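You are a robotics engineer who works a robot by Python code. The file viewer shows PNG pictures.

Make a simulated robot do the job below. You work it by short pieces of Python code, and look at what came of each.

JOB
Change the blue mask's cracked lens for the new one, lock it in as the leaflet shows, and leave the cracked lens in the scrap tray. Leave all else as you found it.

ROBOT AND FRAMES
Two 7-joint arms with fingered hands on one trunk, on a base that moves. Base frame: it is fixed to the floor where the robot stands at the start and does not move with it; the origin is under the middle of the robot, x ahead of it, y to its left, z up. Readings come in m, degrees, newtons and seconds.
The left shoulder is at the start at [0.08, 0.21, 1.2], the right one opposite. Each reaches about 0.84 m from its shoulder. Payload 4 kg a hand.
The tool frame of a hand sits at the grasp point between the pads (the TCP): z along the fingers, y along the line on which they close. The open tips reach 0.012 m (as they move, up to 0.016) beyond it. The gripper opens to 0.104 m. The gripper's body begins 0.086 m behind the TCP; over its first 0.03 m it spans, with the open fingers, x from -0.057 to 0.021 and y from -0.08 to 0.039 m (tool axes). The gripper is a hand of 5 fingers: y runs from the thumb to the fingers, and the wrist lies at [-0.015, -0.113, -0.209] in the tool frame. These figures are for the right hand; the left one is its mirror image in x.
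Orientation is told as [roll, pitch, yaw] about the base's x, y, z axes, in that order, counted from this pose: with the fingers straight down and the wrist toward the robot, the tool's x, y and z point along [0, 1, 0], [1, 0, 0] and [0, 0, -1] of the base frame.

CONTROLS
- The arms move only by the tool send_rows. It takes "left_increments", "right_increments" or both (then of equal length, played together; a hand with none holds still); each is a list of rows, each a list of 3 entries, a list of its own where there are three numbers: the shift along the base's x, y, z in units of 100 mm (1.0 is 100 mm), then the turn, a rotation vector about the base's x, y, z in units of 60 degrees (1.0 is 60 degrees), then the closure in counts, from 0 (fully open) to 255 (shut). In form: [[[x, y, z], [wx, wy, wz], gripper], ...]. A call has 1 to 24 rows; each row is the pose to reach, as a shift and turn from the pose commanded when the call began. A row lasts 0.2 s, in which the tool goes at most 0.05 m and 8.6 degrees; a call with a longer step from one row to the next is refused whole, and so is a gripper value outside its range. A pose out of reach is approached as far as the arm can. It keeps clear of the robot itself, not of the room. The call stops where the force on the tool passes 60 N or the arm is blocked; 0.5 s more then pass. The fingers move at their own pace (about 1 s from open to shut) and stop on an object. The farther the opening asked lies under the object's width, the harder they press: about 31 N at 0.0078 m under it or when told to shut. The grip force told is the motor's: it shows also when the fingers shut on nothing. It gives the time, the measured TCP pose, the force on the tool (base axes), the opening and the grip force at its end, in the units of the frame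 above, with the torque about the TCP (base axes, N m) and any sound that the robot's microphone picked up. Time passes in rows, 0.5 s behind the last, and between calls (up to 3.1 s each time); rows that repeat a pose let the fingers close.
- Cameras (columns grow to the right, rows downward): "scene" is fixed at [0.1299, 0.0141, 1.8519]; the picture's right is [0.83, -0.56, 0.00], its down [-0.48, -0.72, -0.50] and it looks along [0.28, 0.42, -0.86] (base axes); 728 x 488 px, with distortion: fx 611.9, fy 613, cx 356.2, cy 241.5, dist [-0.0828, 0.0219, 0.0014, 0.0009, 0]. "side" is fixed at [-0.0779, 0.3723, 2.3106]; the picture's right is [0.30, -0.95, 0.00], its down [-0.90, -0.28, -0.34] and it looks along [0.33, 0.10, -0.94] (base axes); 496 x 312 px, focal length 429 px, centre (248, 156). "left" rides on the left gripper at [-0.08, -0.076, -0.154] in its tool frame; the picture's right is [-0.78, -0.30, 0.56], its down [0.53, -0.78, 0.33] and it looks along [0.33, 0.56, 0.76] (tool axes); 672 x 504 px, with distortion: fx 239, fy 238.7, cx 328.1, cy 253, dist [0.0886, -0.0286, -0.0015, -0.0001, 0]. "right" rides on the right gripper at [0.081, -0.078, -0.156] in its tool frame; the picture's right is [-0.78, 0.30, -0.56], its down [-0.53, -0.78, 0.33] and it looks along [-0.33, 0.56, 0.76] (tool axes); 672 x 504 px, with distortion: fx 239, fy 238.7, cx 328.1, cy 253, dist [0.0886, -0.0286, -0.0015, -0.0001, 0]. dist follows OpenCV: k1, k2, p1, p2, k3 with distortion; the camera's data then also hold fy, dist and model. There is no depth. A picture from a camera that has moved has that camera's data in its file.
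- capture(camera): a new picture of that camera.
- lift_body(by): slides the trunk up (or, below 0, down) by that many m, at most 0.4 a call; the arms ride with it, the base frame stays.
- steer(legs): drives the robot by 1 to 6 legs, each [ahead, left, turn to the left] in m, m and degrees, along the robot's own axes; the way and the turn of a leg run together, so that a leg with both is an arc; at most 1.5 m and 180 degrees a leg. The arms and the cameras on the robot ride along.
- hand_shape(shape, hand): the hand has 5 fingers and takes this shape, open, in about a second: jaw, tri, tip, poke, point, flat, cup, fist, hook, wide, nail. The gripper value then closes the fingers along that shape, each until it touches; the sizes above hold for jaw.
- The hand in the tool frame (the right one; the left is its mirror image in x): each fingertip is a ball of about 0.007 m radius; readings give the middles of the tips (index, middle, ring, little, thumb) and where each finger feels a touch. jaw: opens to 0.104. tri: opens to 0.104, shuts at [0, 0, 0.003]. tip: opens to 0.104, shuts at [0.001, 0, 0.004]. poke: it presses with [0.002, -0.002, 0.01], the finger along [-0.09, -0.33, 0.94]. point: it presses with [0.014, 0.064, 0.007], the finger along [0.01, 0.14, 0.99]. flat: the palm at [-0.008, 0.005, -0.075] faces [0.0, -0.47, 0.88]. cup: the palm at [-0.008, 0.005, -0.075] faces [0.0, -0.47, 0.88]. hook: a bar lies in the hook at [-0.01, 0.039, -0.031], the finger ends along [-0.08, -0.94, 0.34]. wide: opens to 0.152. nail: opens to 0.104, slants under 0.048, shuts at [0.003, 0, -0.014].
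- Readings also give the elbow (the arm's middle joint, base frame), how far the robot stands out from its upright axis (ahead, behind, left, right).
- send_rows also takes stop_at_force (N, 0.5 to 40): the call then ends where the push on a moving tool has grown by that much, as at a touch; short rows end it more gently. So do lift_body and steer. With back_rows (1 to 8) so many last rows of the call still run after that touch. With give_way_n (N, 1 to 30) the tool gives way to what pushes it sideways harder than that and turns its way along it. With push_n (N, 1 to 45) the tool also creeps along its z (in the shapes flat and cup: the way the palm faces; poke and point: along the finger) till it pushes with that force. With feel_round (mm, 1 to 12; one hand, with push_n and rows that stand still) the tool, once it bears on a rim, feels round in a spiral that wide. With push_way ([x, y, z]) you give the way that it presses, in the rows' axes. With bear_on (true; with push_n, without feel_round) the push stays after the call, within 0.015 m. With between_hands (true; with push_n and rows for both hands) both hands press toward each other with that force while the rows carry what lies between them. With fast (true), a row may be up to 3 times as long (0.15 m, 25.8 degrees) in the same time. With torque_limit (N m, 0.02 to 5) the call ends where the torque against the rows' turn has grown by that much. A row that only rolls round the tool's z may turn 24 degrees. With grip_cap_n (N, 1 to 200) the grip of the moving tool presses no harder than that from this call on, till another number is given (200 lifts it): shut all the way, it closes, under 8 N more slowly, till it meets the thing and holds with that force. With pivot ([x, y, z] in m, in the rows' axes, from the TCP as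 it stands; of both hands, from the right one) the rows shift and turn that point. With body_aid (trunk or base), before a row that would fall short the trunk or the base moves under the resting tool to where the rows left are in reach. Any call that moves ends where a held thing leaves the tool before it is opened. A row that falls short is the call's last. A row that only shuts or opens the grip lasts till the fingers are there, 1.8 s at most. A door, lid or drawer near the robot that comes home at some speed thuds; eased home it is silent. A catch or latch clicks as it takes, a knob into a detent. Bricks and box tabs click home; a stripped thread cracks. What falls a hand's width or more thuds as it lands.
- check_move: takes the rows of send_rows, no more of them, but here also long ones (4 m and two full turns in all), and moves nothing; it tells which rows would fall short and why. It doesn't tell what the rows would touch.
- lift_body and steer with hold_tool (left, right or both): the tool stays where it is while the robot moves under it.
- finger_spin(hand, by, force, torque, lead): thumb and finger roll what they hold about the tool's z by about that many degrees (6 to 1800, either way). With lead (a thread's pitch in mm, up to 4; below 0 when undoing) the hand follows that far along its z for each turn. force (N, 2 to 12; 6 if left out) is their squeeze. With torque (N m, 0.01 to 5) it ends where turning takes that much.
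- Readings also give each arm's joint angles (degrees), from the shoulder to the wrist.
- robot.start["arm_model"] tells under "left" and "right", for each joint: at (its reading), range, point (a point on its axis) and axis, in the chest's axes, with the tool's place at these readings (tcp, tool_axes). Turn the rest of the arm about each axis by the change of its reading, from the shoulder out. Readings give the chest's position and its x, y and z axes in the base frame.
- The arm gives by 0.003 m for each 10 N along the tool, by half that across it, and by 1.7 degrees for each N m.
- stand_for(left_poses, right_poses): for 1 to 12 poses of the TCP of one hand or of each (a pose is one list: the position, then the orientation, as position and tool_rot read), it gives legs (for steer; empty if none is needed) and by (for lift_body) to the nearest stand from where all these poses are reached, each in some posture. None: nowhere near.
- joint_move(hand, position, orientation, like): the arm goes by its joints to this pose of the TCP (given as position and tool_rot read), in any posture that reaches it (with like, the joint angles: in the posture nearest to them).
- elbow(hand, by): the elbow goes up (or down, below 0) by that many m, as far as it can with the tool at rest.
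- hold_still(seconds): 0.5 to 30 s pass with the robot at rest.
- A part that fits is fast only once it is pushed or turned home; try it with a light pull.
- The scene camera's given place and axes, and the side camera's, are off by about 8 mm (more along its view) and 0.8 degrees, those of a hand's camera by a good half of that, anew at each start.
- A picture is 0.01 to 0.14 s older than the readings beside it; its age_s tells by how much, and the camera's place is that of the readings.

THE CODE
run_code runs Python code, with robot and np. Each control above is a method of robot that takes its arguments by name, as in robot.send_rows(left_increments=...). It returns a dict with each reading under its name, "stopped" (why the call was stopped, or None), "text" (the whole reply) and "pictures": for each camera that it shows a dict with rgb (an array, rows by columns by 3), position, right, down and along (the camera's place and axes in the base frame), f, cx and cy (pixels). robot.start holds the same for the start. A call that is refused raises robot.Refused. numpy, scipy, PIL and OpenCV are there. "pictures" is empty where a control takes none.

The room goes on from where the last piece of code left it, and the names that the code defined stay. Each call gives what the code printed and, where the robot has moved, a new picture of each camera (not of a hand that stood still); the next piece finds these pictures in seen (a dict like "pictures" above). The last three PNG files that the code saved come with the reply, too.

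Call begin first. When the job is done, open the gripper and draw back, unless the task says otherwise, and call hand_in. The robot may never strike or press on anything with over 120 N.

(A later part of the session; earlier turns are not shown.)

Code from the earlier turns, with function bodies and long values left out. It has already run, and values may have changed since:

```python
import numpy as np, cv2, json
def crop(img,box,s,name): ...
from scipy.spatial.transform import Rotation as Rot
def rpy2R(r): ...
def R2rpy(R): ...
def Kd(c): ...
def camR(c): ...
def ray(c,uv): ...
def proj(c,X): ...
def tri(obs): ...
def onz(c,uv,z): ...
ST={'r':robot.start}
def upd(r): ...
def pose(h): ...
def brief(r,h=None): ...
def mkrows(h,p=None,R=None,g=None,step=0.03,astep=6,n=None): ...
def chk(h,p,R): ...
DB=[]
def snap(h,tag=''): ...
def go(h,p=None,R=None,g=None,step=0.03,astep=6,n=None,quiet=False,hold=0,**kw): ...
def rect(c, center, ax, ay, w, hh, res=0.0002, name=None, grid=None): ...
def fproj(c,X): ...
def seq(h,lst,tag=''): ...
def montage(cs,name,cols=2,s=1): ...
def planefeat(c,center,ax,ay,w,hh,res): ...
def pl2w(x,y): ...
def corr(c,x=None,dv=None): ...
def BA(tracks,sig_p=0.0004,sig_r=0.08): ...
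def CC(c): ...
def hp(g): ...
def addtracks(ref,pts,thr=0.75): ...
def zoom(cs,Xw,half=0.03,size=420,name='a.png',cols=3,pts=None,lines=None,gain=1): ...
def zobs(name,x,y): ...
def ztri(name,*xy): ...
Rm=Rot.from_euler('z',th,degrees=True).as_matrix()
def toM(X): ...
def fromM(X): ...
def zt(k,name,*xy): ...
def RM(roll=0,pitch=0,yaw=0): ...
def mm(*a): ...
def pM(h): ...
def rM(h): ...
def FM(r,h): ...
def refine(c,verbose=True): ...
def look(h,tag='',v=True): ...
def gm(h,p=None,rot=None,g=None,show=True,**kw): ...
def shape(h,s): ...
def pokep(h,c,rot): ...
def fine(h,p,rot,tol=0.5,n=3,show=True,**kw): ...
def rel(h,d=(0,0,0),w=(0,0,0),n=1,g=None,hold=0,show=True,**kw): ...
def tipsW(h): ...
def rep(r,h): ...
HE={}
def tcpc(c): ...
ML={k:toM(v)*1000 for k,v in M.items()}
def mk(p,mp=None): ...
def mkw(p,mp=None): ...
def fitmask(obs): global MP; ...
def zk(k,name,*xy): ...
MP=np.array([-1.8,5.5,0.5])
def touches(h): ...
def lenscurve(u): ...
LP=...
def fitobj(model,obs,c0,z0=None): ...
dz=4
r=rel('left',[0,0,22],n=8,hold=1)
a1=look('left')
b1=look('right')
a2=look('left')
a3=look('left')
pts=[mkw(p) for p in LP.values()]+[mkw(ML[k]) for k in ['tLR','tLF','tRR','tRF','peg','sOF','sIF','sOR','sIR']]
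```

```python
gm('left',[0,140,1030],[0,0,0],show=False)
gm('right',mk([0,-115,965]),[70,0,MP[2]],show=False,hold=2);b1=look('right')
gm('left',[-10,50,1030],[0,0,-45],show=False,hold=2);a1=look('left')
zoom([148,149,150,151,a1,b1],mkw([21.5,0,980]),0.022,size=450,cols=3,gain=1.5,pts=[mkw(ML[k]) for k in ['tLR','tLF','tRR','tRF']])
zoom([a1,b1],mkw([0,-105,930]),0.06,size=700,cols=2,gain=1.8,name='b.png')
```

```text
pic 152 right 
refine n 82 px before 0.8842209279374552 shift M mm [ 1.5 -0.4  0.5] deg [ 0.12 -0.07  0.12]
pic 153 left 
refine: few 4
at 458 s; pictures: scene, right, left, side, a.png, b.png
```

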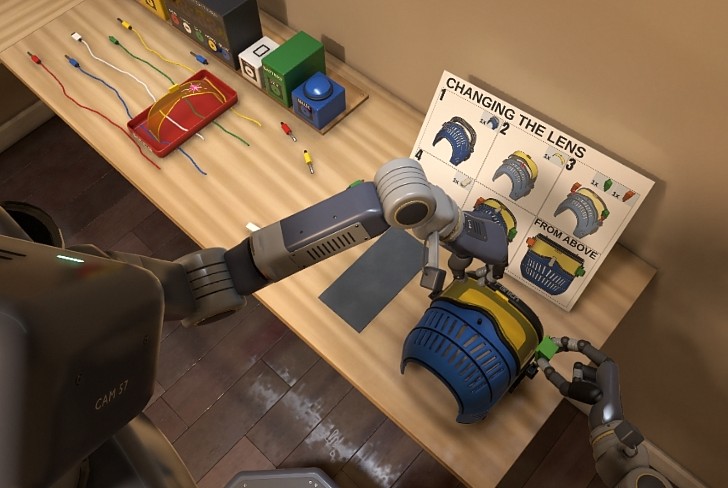

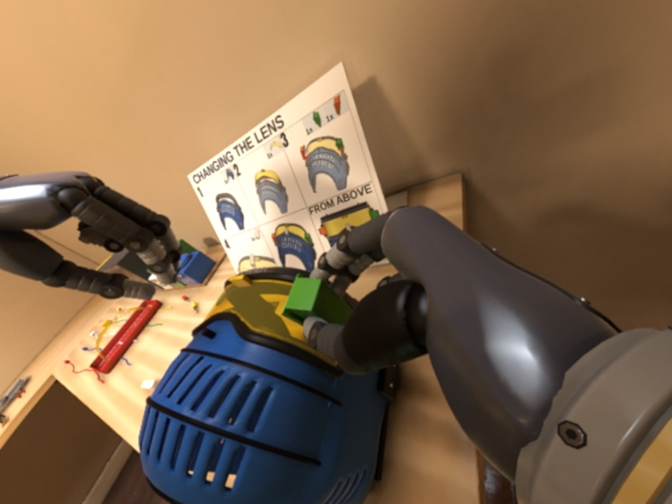

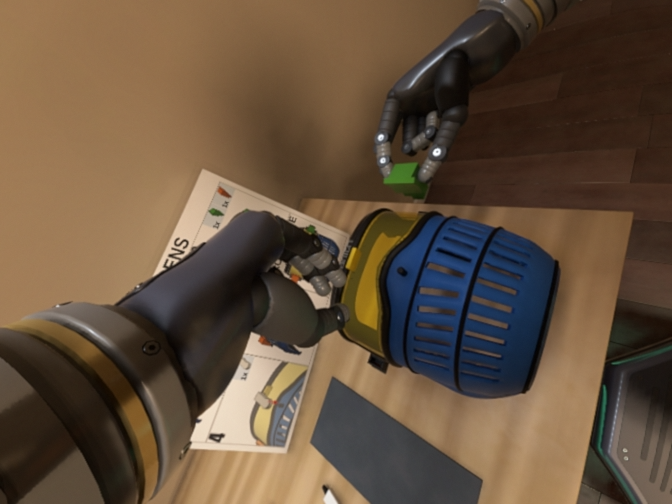

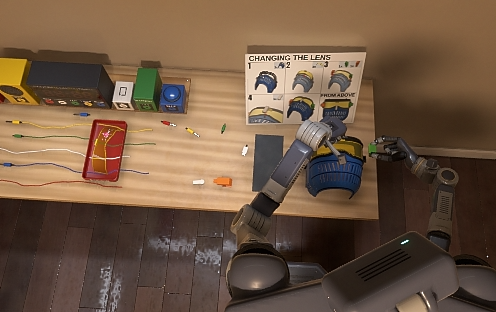

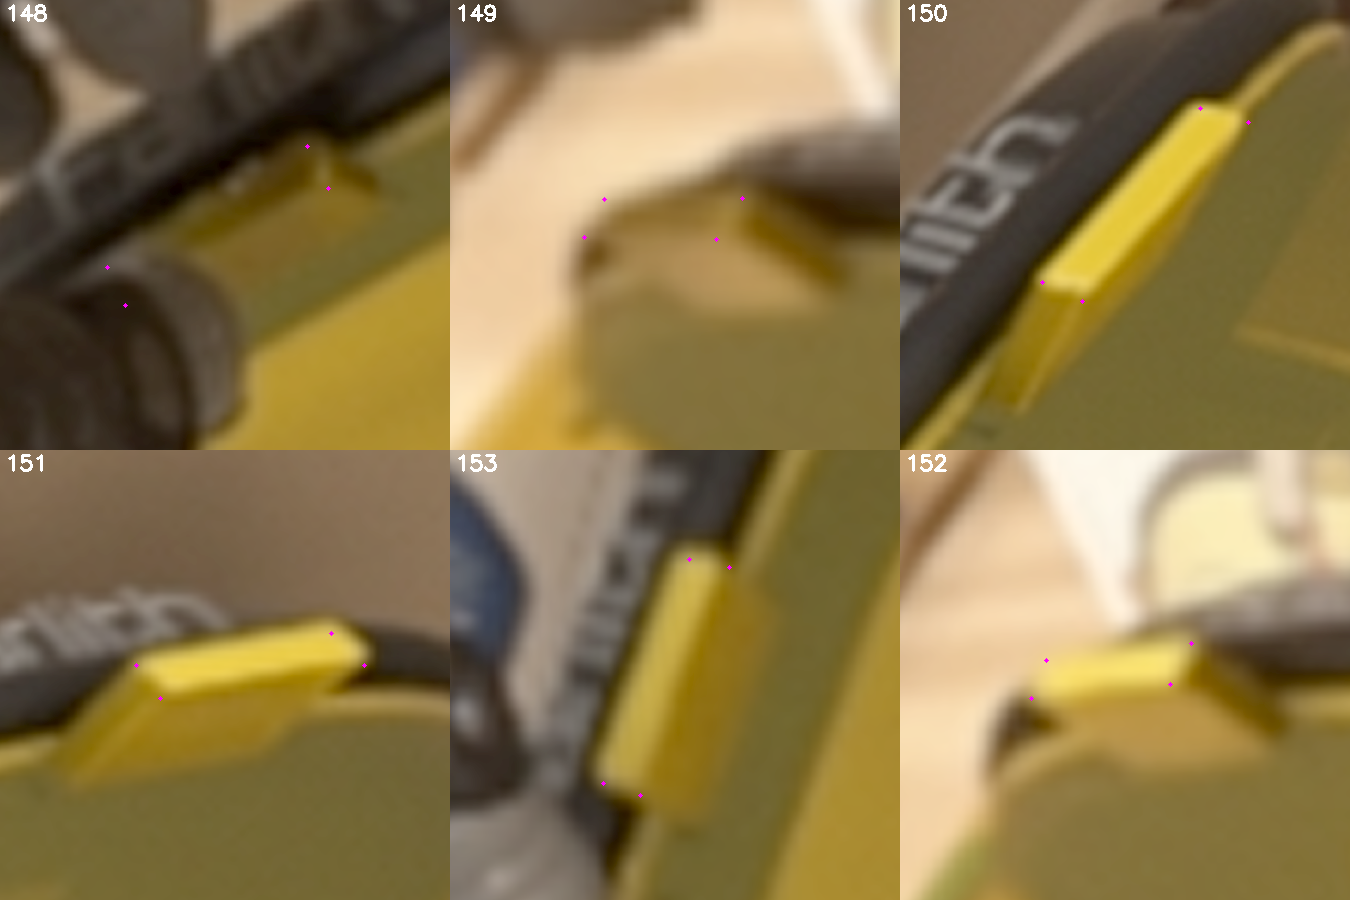

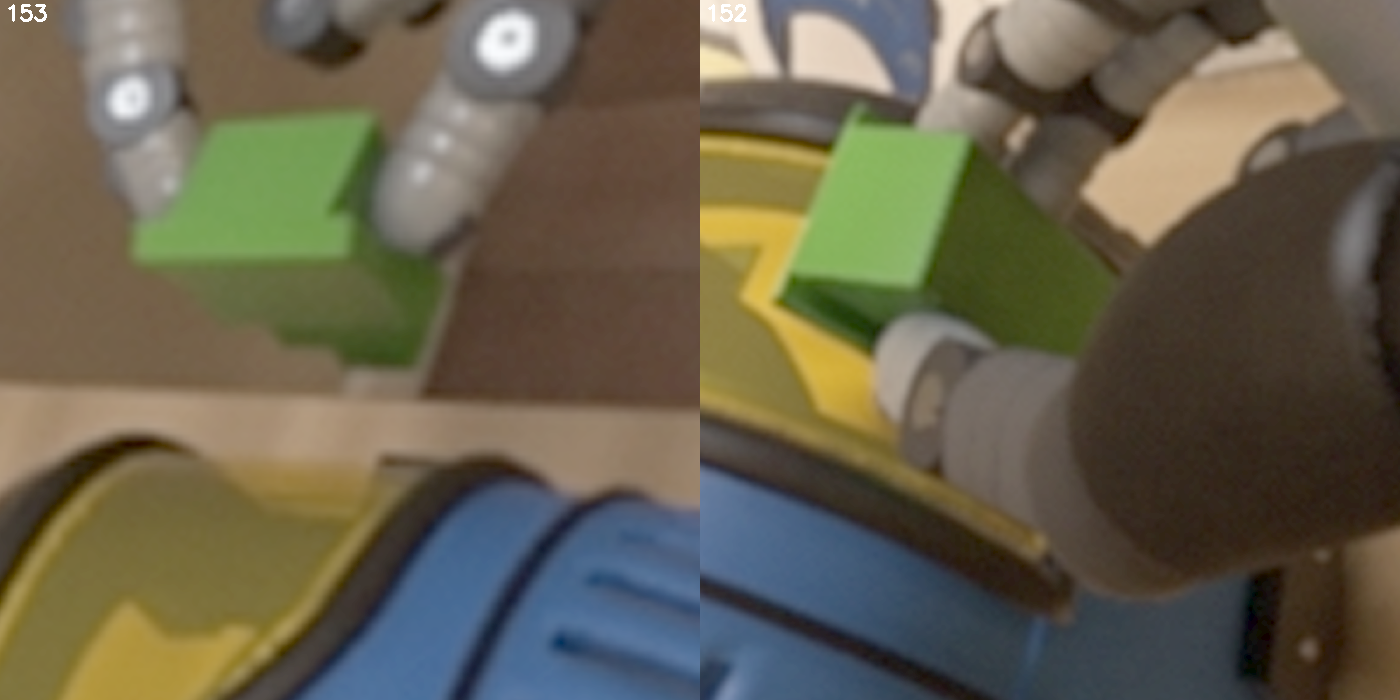

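```python
gm('left',[0,60,1050],[0,-25,-10],show=False)
gm('right',[-25,-115,1075],[70,0,0],show=False)
gm('left',[15,10,1025],[0,-50,-5],show=False,hold=2);a1=look('left');b1=look('right')
gm('left',[10,20,1030],[0,-50,-35],show=False,hold=2);a2=look('left');b2=look('right')
zoom([a1,a2,b1,b2],mm(-25,-110,1060),0.045,size=700,cols=2,gain=1.7)
```

```text
pic 154 left 
refine n 30 px before 0.5340863768202908 shift M mm [ 1.8 -0.1 -0.6] deg [ 0.03 -0.03  0.1 ]
pic 155 right 
refine n 52 px before 0.4480911147758687 shift M mm [-0.5 -1.2  0.4] deg [ 0.12 -0.03  0.05]
pic 156 left 
refine n 22 px before 0.3031902378826039 shift M mm [ 1.  -0.2 -0.4] deg [-0.04 -0.    0.04]
pic 157 right 
refine n 56 px before 0.42837983571861066 shift M mm [-0.2 -0.5  0.8] deg [ 0.14 -0.06  0.1 ]
at 464 s; pictures: scene, right, left, side, a.png
```

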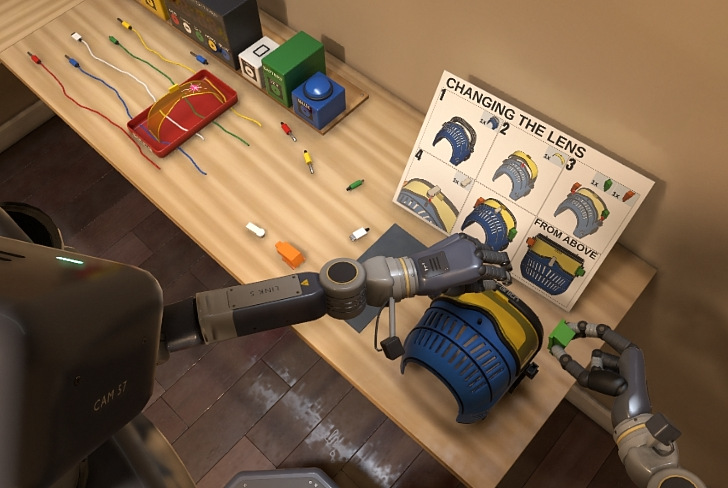

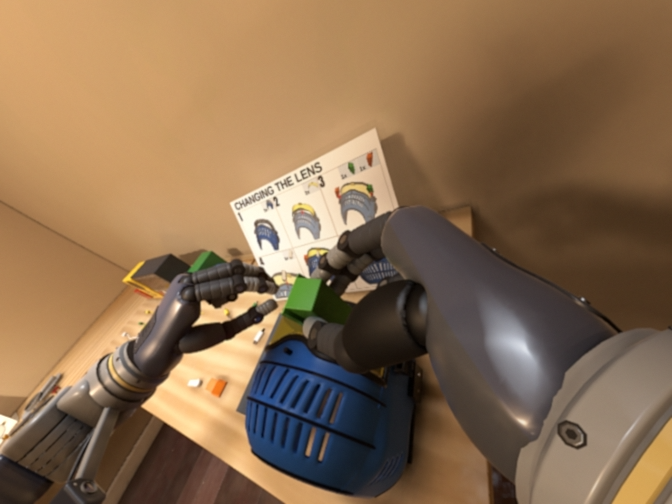

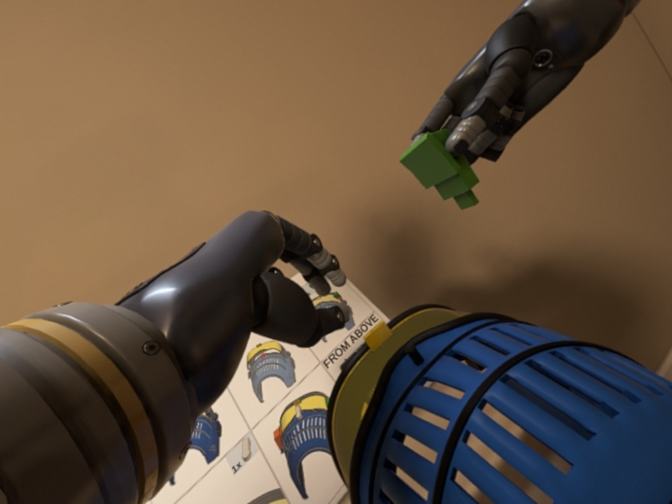

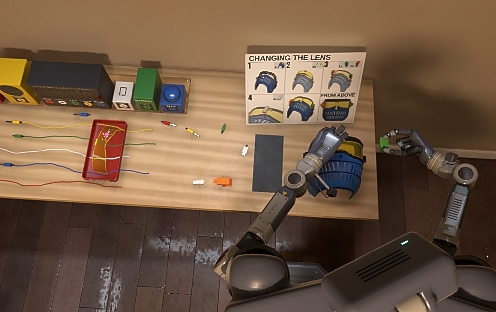

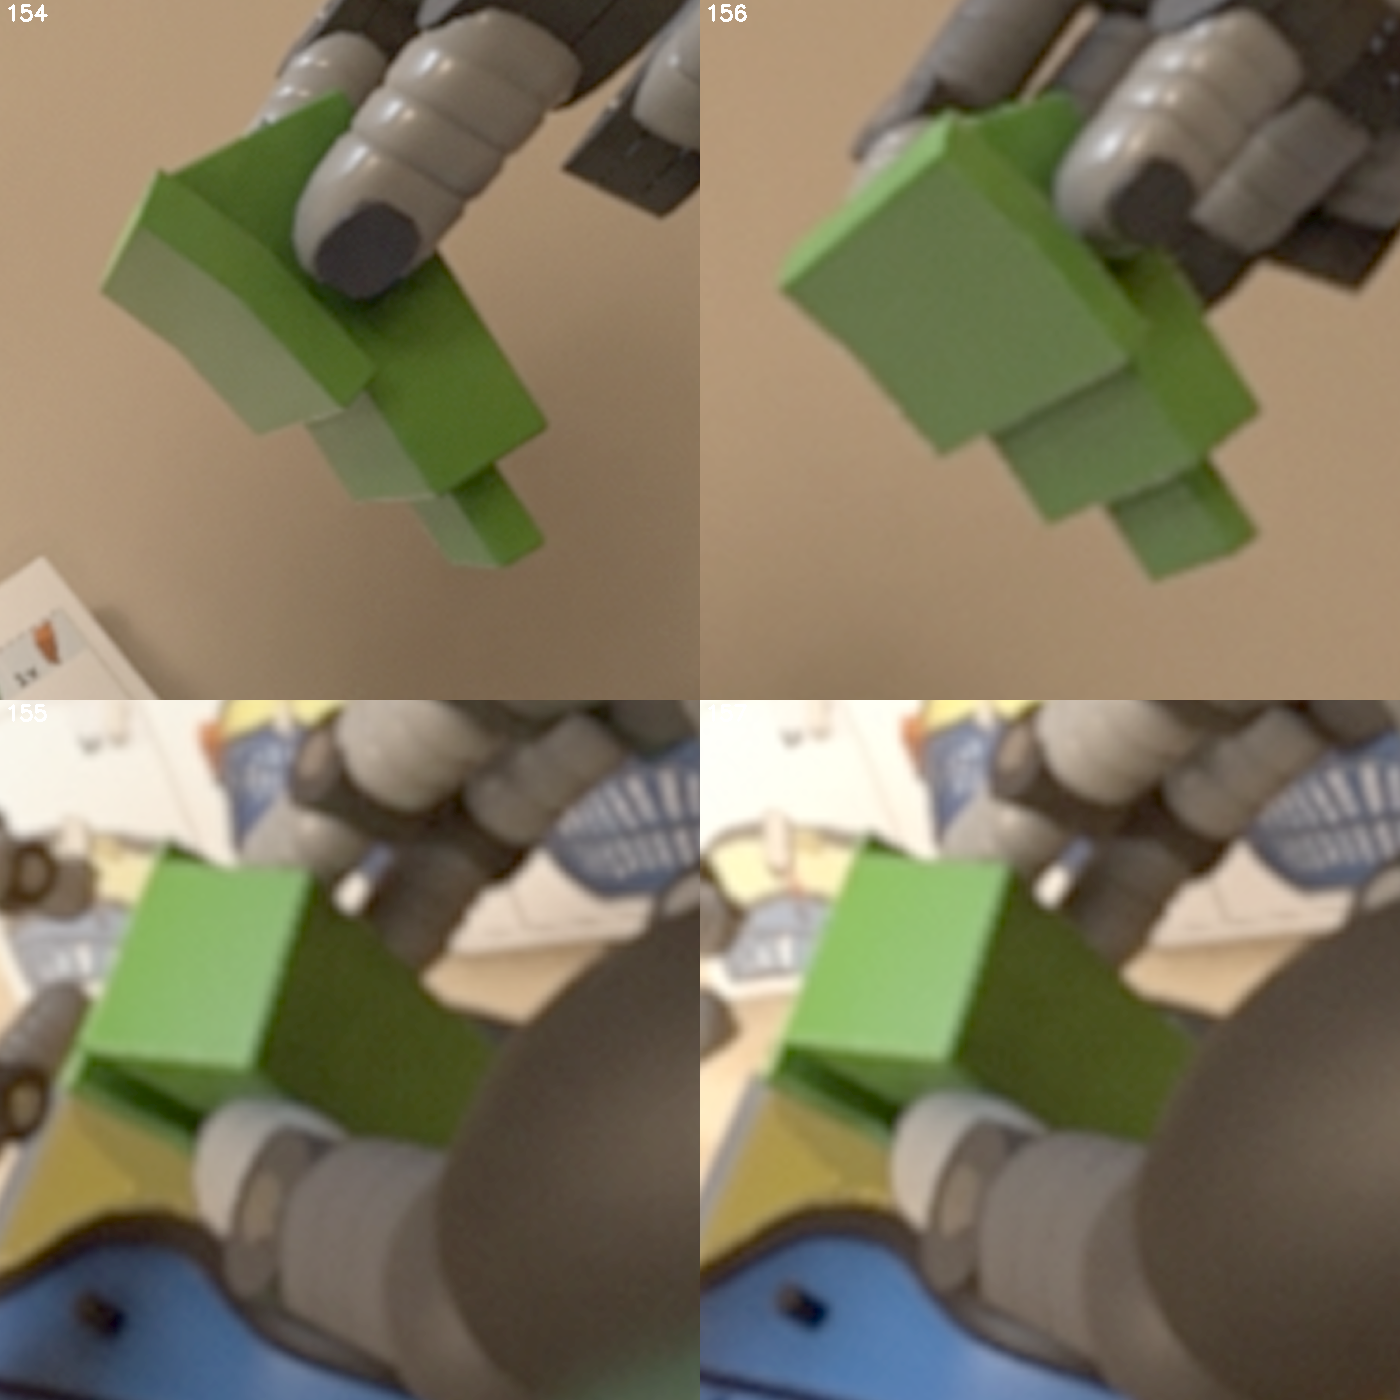

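```python
KG={'OR':[-12.6,-110,929.7],'OF':[12.6,-110,929.7],'IR':[-12.6,-89.2,935],'IF':[12.6,-89.2,935],'BOR':[-12.6,-110,882.3],'BOF':[12.6,-110,882.3],'BIR':[-12.6,-97.3,882.3],'BIF':[12.6,-97.3,882.3],
'FTRO':[-16.5,-87.8,935],'FTFO':[16.5,-87.8,935],'FTRI':[-16.5,-84.3,931.4],'FTFI':[16.5,-84.3,931.4],'FBRI':[-16.5,-91,899],'FBFI':[16.5,-91,899]}
ck=[0,-103.5,870]
A='a.png'
z,T=fitobj(KG,[('BOR',A,(548,425)),('BIR',A,(439,494)),('BIF',A,(353,500)),('FBRI',A,(341,408)),('FBFI',A,(257,435)),('FTFI',A,(102,290)),('FTRI',A,(140,226)),('FTRO',A,(161,170)),('OR',A,(339,91)),
('BOR',A,(1261,410)),('BIR',A,(1198,453)),('BIF',A,(1048,525)),('FBRI',A,(1131,358)),('FBFI',A,(940,456)),('FTFI',A,(779,287)),('FTRI',A,(940,158)),('FTRO',A,(950,111)),('OR',A,(1062,92)),
('OF',A,(309,872)),('OR',A,(250,1067)),('IR',A,(88,1048)),('FTFO',A,(167,840))],ck,[-20,-15,158,0,0,0])
def unmk(X):
    return (toM(X)*1000-[MP[0],MP[1],0])@Rot.from_euler('z',MP[2],degrees=True).as_matrix()
def inv(z,c0,p): return Rot.from_rotvec(z[3:],degrees=True).inv().apply(p-np.array(c0)-z[:3])+c0
for k,o in [('TOR',[(544,541),(1259,535)]),('TIR',[(504,567),(1232,552)]),('TIF',[(452,563),(1153,582)]),('BOR',[(548,425),(1261,410)]),('BIR',[(439,494),(1198,453)]),('BIF',[(353,500),(1048,525)]),('FBRI',[(341,408),(1131,358)]),('FTRI',[(140,226),(940,158)])]:
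    X,e=ztri(A,*o);print(k,inv(z,ck,unmk(X)).round(1),unmk(X).round(1),e)
def tcpt(i):
    # tool pose from the refined camera pose
    c=DB[i];Rc=camR(c);dv=c.get('dv',np.zeros(6));Rn=Rot.from_rotvec(dv[3:]).as_matrix()@Rc
    t,Rtc=HE[c['cam']];R=Rn.T@Rtc.T;return c['position']+Rc.T@dv[:3]-R@t,R
for i in (b1,b2): print(unmk(tcpt(i)[0]).round(1),R2rpy(Rm.T@tcpt(i)[1]).round(2))
print(pM('right'),rM('right'))
```

```text
obj offset [-19.66 -13.91 157.14   0.34  -1.7    1.93] sd [0.27 0.19 0.08 0.2  0.26 0.3 ] res [ 2.4  0.6  2.5  0.1  2.1  0.  -0.3  1.1 -0.9  0.8  0.   0.2  1.1 -1.5 -1.7  0.5  2.9 -2.7  0.2 -0.1 -0.1  1.3 -0.6 -0.2 -1.8  0.4 -1.1  0.3 -0.1  0.   0.1
 -0.7 -0.8  0.4  1.  -0.9 -0.2 -0.5 -0.6 -0.5 -0.8 -0.5 -1.6 -0.8]
TOR [  -7.1 -105.4  868.5] [ -26.7 -119.5 1025.4] [[0.7, 0.9], [-0.5, -0.5]]
TIR [  -7.3 -100.2  868.8] [ -27.1 -114.3 1025.7] [[0.2, 0.2], [-0.1, -0.1]]
TIF [   5.4 -100.2  868.5] [ -14.3 -113.9 1025.8] [[0.5, 0.6], [-0.4, -0.3]]
BOR [ -13.  -109.2  882.9] [ -32.9 -123.6 1039.6] [[0.5, 0.6], [-0.3, -0.3]]
BIR [-14.6 -95.7 883.6] [ -34.9 -110.2 1040.3] [[-0.1, -0.1], [0.1, 0.1]]
BIF [ 10.9 -95.9 882.8] [  -9.4 -109.6 1040.3] [[0.5, 0.8], [-0.4, -0.5]]
FBRI [-18.  -90.8 899. ] [ -39.  -105.5 1055.7] [[0.5, 0.8], [-0.3, -0.5]]
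FTRI [-16.9 -83.6 931.1] [ -39.   -98.4 1087.8] [[0.1, 0.1], [-0.0, -0.1]]
[ -20.2 -121.1 1074.3] [69.73  0.1  -0.03]
[ -19.9 -120.9 1074.2] [69.77  0.08  0.06]
[ -25.6 -115.  1075.1] [69.8 -0.1  0.1]
at 464 s; pictures: none, as the robot has not moved
```

```python
def servo(h,ploc,R,n=3,tol=0.4):
    # ploc: mask-local mm; R: world orientation
    for k in range(n+1):
        i=look(h,v=False);p,Rc=tcpt(i)
        e=mk(ploc)-toM(p)*1000;w=Rot.from_matrix(R@Rc.T).as_rotvec(degrees=True)@Rm
        print('servo err',e.round(1),w.round(2),'refined' if 'dv' in DB[i] else 'raw')
        if k==n or (np.abs(e).max()<tol and np.abs(w).max()<0.3): break
        rel(h,e,w,n=max(1,int(np.linalg.norm(e)/3)),hold=1,show=False)
    return i
gm('left',[-20,120,1060],[0,-20,-20],show=False)
Rg=Rot.from_rotvec(Rm@np.array([-0.3,1.2,-1.7]),degrees=True).as_matrix()@tcpt(b2)[1]
go('right',mkw([1.4,-112,970]),Rg,quiet=True,step=0.02)
r=rel('right',hold=2,grip_cap_n=18)
go('right',mkw([1.4,-107.7,938]),Rg,quiet=True,step=0.008,hold=1)
i=servo('right',[1.2,-107.6,934],Rg)
rep(ST['r'],'right')
montage([DB[k]['rgb'][250:370,260:380] for k in (82,157,i)],'a.png',3,4.5)
```

```text
right M [  -4.1 -104.8  969. ] rot [69.6  1.4 -1.4] F [-0.1 -0.1 -0. ] T [-0.02  0.    0.01] open 0.0193 gf 17.8 touch [1, 1, 0, 0, 1]
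pic 158 right 
servo err [-0.2  0.8 -5. ] [-0.01 -0.27  0.38] refined
pic 159 right 
servo err [-0.1  1.  -0.3] [ 0.34  0.02 -0.14] refined
pic 160 right 
servo err [0.8 0.2 0.5] [ 0.01  0.37 -0.11] refined
pic 161 right 
servo err [ 0.1  0.3 -0.1] [-0.34 -0.04 -0.11] refined
right M [  -4.9 -102.3  933.6] rot [69.8  1.1 -1.4] F [ 0.7  0.  -0.1] T [-0.01 -0.01  0.  ] open 0.0189 gf 18.1 touch [1, 1, 0, 0, 1]
at 472 s; pictures: scene, right, left, side, a.png
```

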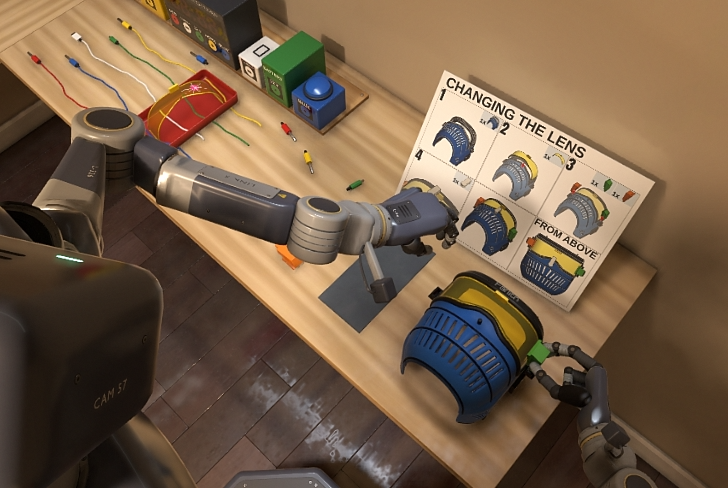

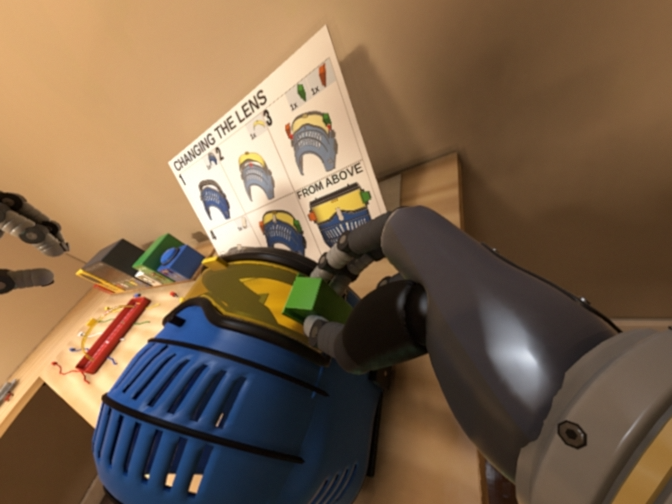

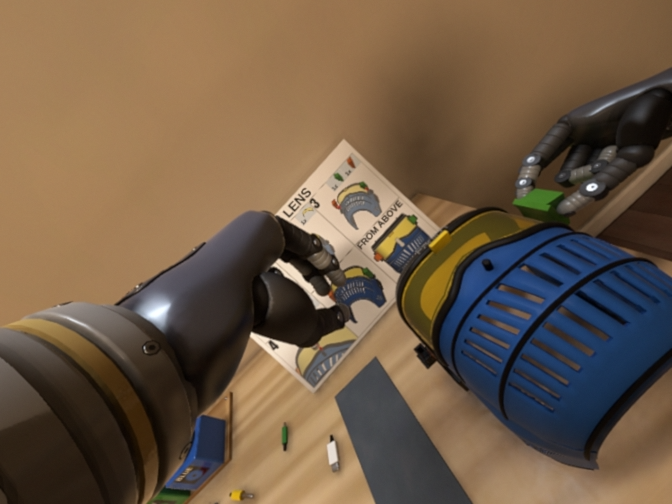

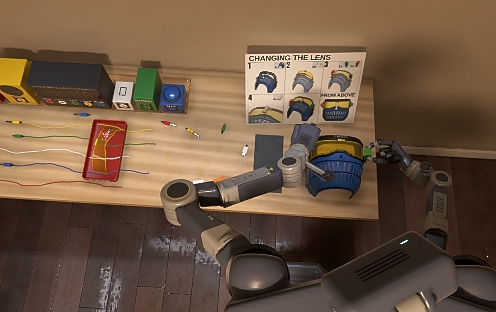

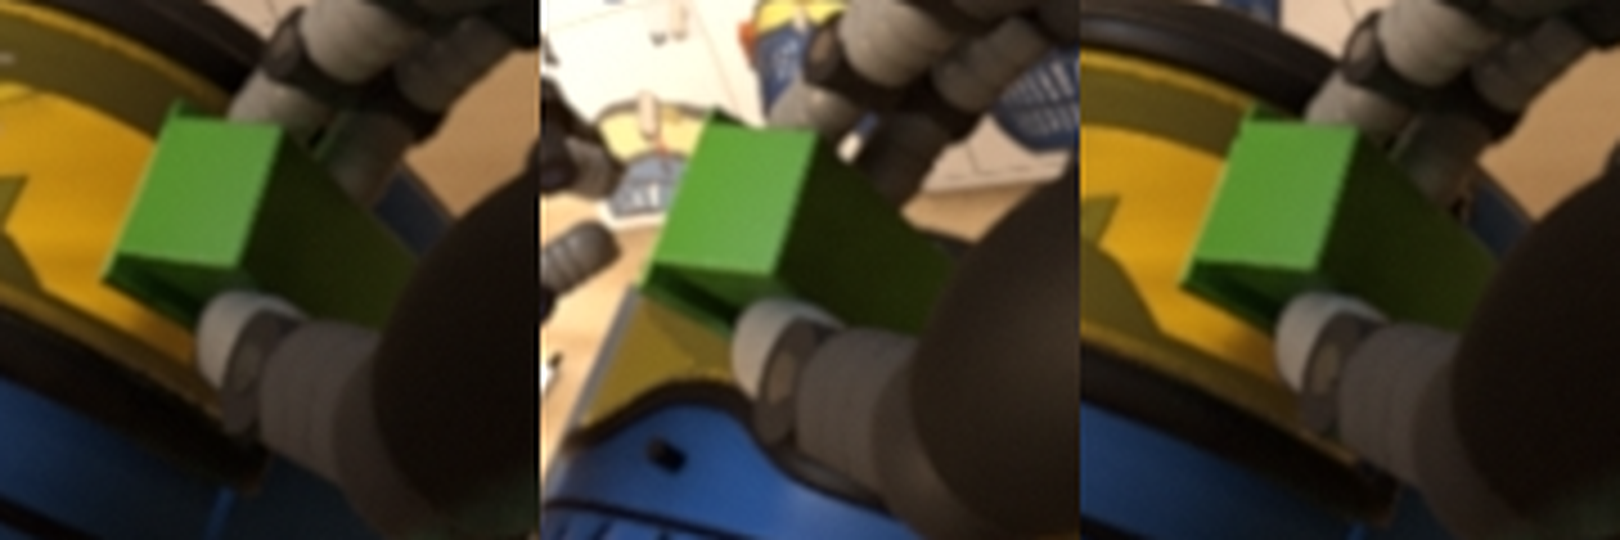

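```python
r=rel('right',[-0.3,0.2,-13],n=20,stop_at_force=2.5)
i=look('right',v=False);print(unmk(tcpt(i)[0]).round(1))
r=upd(robot.hold_still(seconds=0.6));rep(r,'right')
montage([DB[k]['rgb'][250:370,260:380] for k in (82,161,i)],'a.png',3,4.5)
```

```text
right M [  -3.7 -101.4  921.8] rot [69.8  1.  -1.4] F [ 0.6 -0.   1.2] T [-0.01 -0.04 -0.03] open 0.0187 gf 17.7 touch [1, 1, 0, 0, 1]
pic 162 right 
[   1.3 -107.   922. ]
right M [  -3.7 -101.4  921.8] rot [69.8  1.  -1.4] F [ 0.7 -0.3 -0.3] T [ 0.02 -0.01  0.01] open 0.0187 gf 18.0 touch [1, 1, 0, 0, 1]
at 477 s; pictures: scene, right, side, a.png
```

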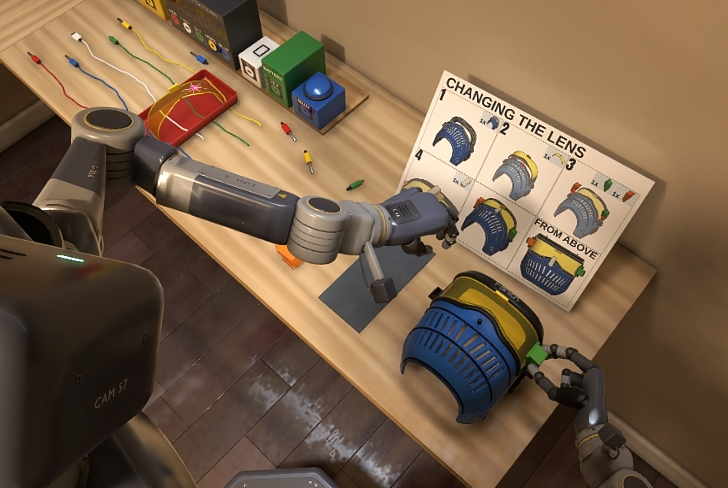

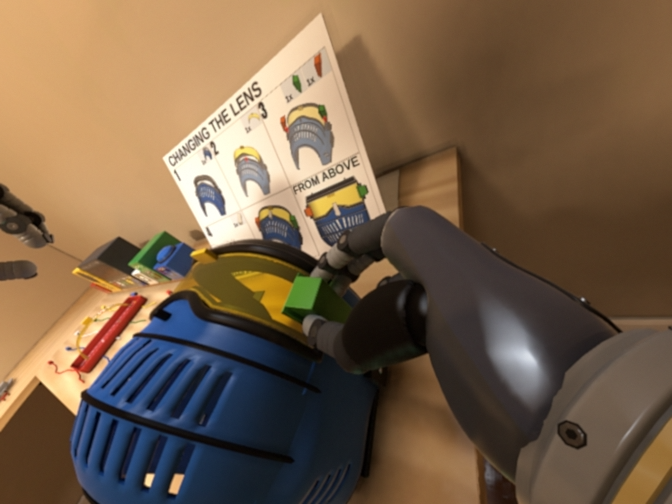

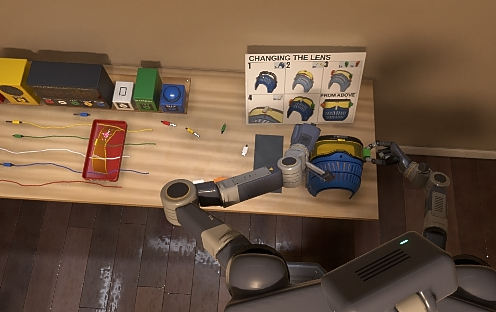

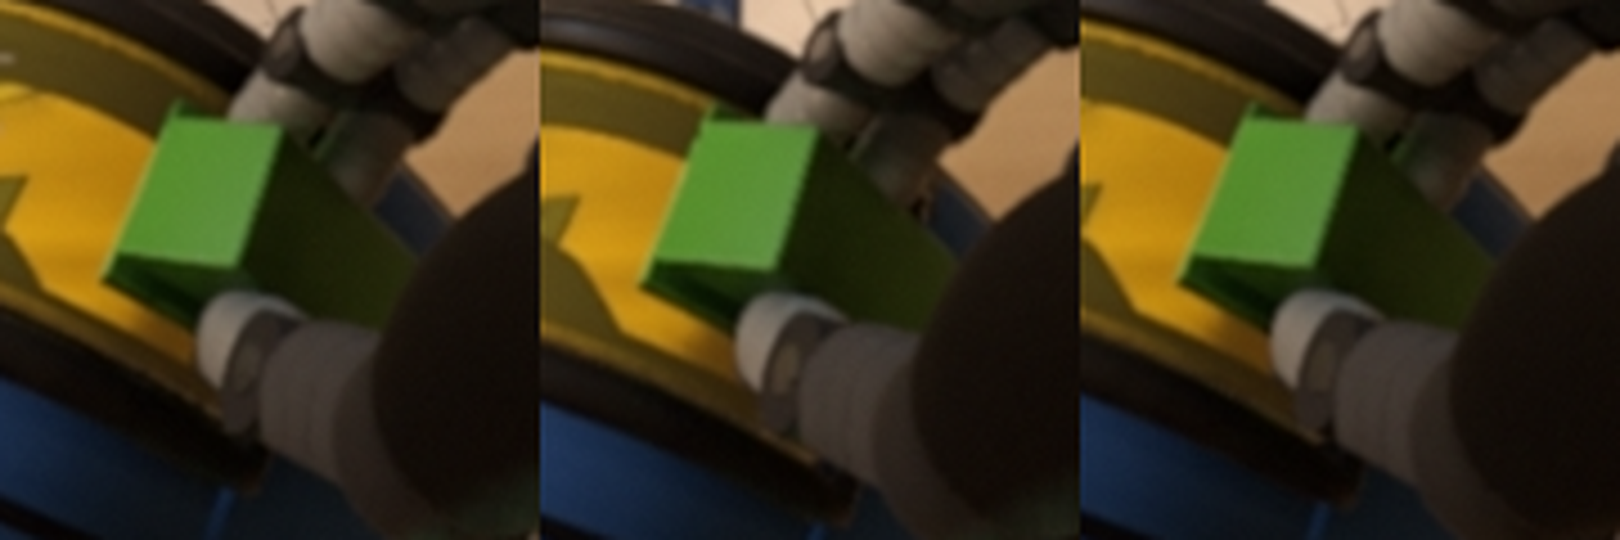

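```python
for k in range(10):
    r=rel('right',[0,0,-1.3],hold=2)
    if 'heard' in r or (np.array(r['right_mean force'])@Rm)[2]>16: break
i=look('right',v=False);print(unmk(tcpt(i)[0]).round(1))
zoom([i],mkw([0,-105,910]),0.045,size=600,cols=1,gain=1.5,pts=[mkw(ML[k]) for k in ML if k[0]=='g'])
```

```text
right M [  -4.  -100.7  918.7] rot [69.8  1.1 -1.4] F [-0.  -0.4 -0.3] T [-0.03 -0.04 -0.03] open 0.019 gf 17.8 touch [1, 1, 0, 0, 1]
right M [  -3.8 -102.1  918.5] rot [69.8  1.1 -1.4] F [ 0.  -0.2 -0.4] T [-0.01 -0.04  0.01] open 0.019 gf 17.6 touch [1, 1, 0, 0, 1]
right M [  -3.9 -101.1  916.4] rot [69.8  1.1 -1.4] F [ 0.1  0.4 -0.4] T [ 0.01 -0.01 -0.05] open 0.019 gf 18.2 touch [1, 1, 0, 0, 1]
right M [  -2.9 -102.1  915.5] rot [69.9  1.1 -1.4] F [-0.2 -0.2  1.2] T [ 0.02 -0.01  0.06] open 0.019 gf 17.9 touch [1, 1, 0, 0, 1]
right M [  -4.  -101.7  915. ] rot [69.8  1.2 -1.9] F [-0.4  1.   4.1] T [ 0.03 -0.08  0.02] open 0.0189 gf 18.1 touch [1, 1, 0, 0, 1]
   {'heard': 'snap'}
pic 163 right 
[   1.  -107.2  916.6]
at 480 s; pictures: scene, right, side, a.png
```

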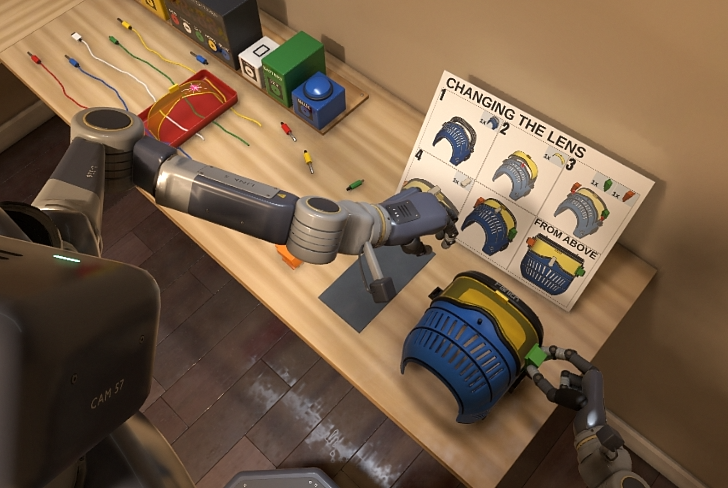

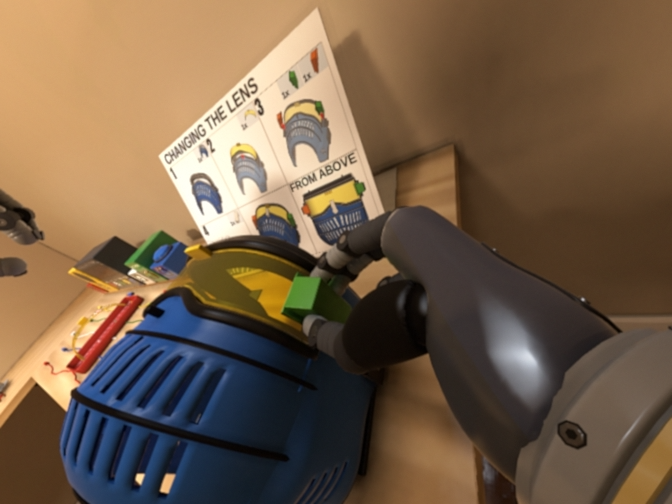

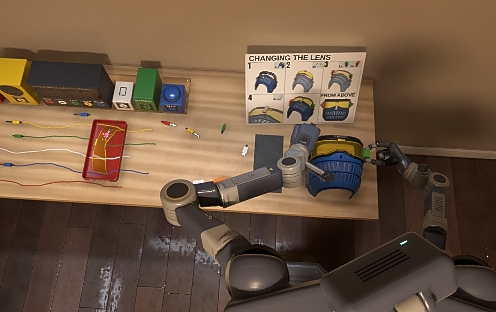

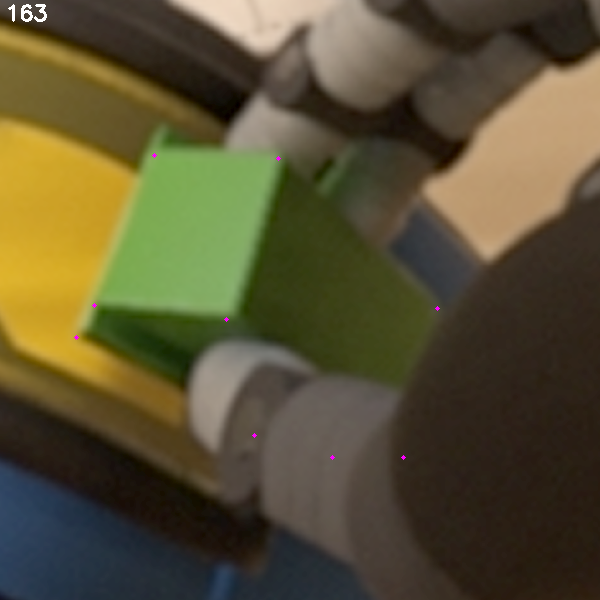

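```python
r=rel('right',[0,0,1.6],hold=3)
r=rel('right',[0,0,1.2],hold=3)
r=rel('right',[0,0,-1.2],hold=2)
r=rel('right',g=160,hold=4)
r=rel('right',[0,-35,12],n=6)
gm('right',[-20,-180,970],[50,0,0],show=False,hold=2);b1=look('right')
gm('left',[-70,300,980],[0,0,0],g=150,show=False)
gm('left',[-75,420,860],[-10,0,-20],show=False,hold=2);a1=look('left',v=False)
gm('left',[-90,400,850],[8,0,0],show=False,hold=2);a2=look('left',v=False)
zoom([a1,a2,73,74],mm(-92,405,795),0.045,size=600,cols=2,gain=1.2)
zoom([b1],mkw([0,-100,905]),0.04,size=500,cols=1,gain=1.6,name='b.png',pts=[mkw(ML[k]) for k in ML if k[0]=='g'])
```

```text
right M [  -4.1 -101.7  915.2] rot [69.8  1.3 -1.7] F [-0.5  1.4  3.3] T [-0.02 -0.04  0.03] open 0.0188 gf 17.9 touch [1, 1, 0, 0, 1]
right M [  -3.8 -101.1  916.4] rot [69.7  1.3 -1.7] F [-0.2  1.7  1.7] T [ 0.   -0.06  0.  ] open 0.0182 gf 18.0 touch [1, 1, 0, 0, 1]
right M [  -4.5 -102.1  917.5] rot [69.8  1.4 -1.7] F [-1.4  0.8  2.1] T [-0.   -0.01  0.01] open 0.0182 gf 17.8 touch [1, 1, 0, 0, 1]
right M [  -4.6 -102.3  915.3] rot [69.7  1.5 -1.7] F [-0.5 -0.1  0.6] T [ 0.02  0.   -0.04] open 0.0391 gf 0.1 touch None
right M [  -4.2 -135.4  928.3] rot [69.7  1.5 -1.7] F [-0.  -0.5  0.3] T [ 0.    0.04 -0.05] open 0.0391 gf 0.1 touch None
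pic 164 right 
refine n 96 px before 0.735862483195227 shift M mm [ 0.6 -0.8  1.3] deg [ 0.14 -0.02  0.08]
pic 165 left 
pic 166 left
at 494 s; pictures: scene, right, left, side, a.png, b.png
```

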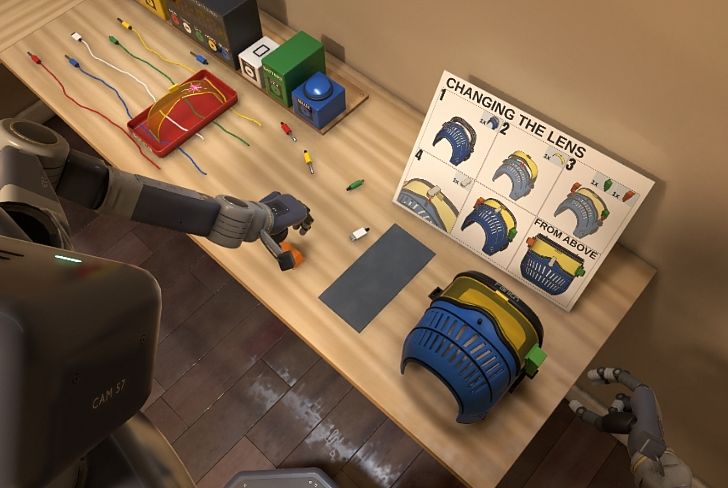

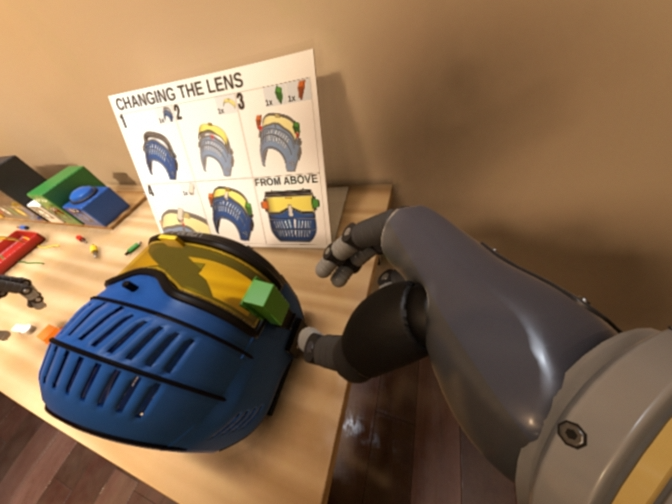

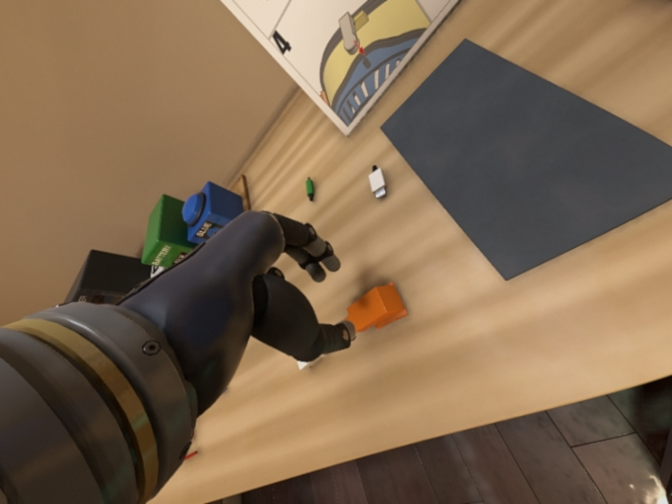

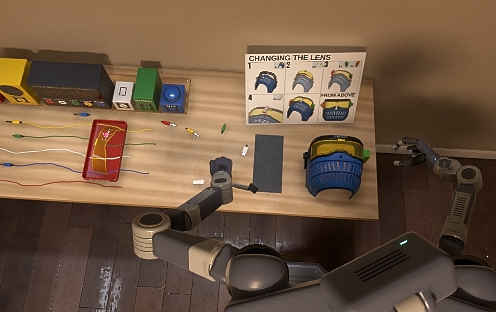

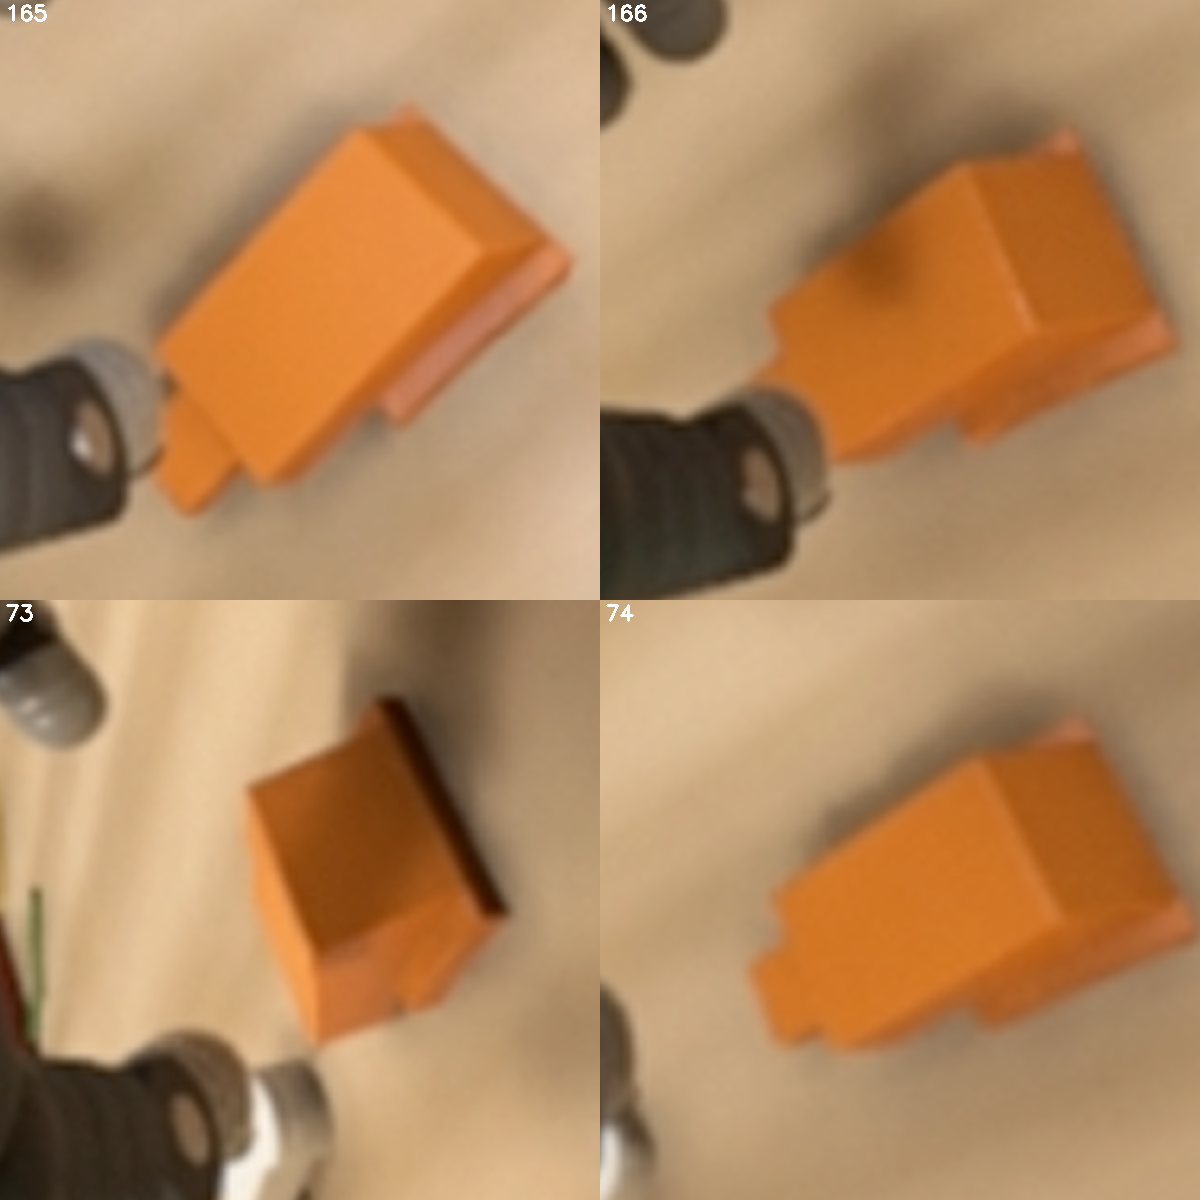

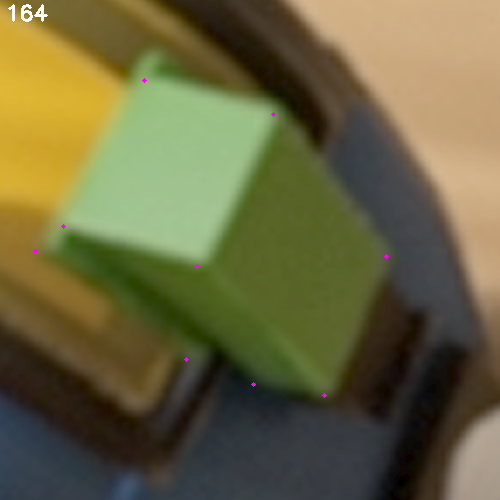

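```python
KO={k:[v[0],-v[1],v[2]] for k,v in KG.items()}
cko=[0,102.5,915]
z,T=fitobj(KO,[('OF',A,(360,130)),('OR',A,(482,247)),('BOF',A,(155,356)),('BOR',A,(268,486)),('FTFO',A,(412,103)),('FTRO',A,(573,258)),('FBRI',A,(400,425)),
('OF',A,(968,162)),('OR',A,(1033,328)),('BOF',A,(769,313)),('FTFO',A,(1068,127)),('FTRO',A,(1177,342)),('FBRI',A,(978,447)),
('OF',A,(247,790)),('OR',A,(318,955)),('BOR',A,(318,1047)),('FTFO',A,(382,698)),('FTRO',A,(490,912)),('FTRI',A,(508,914)),
('OF',A,(980,757)),('OR',A,(1056,921)),('BOF',A,(771,899)),('BOR',A,(840,1053)),('FTFO',A,(1075,712))],cko,[-90,290,-118,78,0,0])
Rk=Rot.from_euler('z',MP[2],degrees=True).as_matrix()@Rot.from_rotvec(z[3:],degrees=True).as_matrix()
print(Rot.from_matrix(Rk).as_euler('xyz',degrees=True),mk(T(cko)),[mk(T(KO[k])).round(1) for k in('FTRI','FBFI','OR','BOR')])
gp=mk(T([0,102.5+3.3,915+1.2]));gr=R2rpy(Rk@rpy2R([-70,0,0]));print(gp,gr)
fine('left',gp+[0,-4,28],gr,tol=1.2,g=160);print(ST['r']['left_joint angles'])
a1=look('left',v=False)
zoom([a1],mm(gp),0.05,size=600,cols=1,gain=1.2,pts=np.r_[[mkw(T(p)) for p in KO.values()],tipsW('left')[[0,1,4]]])
```

```text
obj offset [ -95.25  284.73 -120.63   76.92   -1.46   -0.28] sd [0.13 0.15 0.2  0.39 0.47 0.34] res [-0.9 -0.3 -0.1  0.9 -0.4 -0.5 -1.1  0.3  0.   0.2  0.2 -0.1  0.5  0.3 -0.8 -0.5  0.4 -0.4 -0.  -0.8  1.6 -0.5  0.7 -1.5  1.9 -1.6 -0.4 -0.1 -0.6  0.2 -0.
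  0.6  0.2 -0.3  0.2  0.1  1.  -0.1 -1.   0.5  0.1  0.8 -0.5  0.7 -1.2  0.9  1.2  1.2]
[76.93439972 -0.89989075 -1.77835492] [-94.61781711 394.34238176 794.37098587] [array([-111.5,  374.8,  780.1]), array([-77.5, 406.8, 779.8]), array([-107.8,  382.1,  804.8]), array([-106.2,  428.3,  794.1])]
[-94.68566182 393.92136963 797.85640491] [ 6.93439972 -0.89989075 -1.77835492]
left M [-95.4 390.3 826.7] rot [ 6.8 -1.  -1.9] F [ 0.2  0.1 -0.1] T [0.02 0.01 0.04] open 0.0389 gf 0.0 touch None
[67.7, 59.8, -133.2, 78.2, 0.8, -28.8, 78.8]
pic 167 left
at 496 s; pictures: scene, left, side, a.png
```

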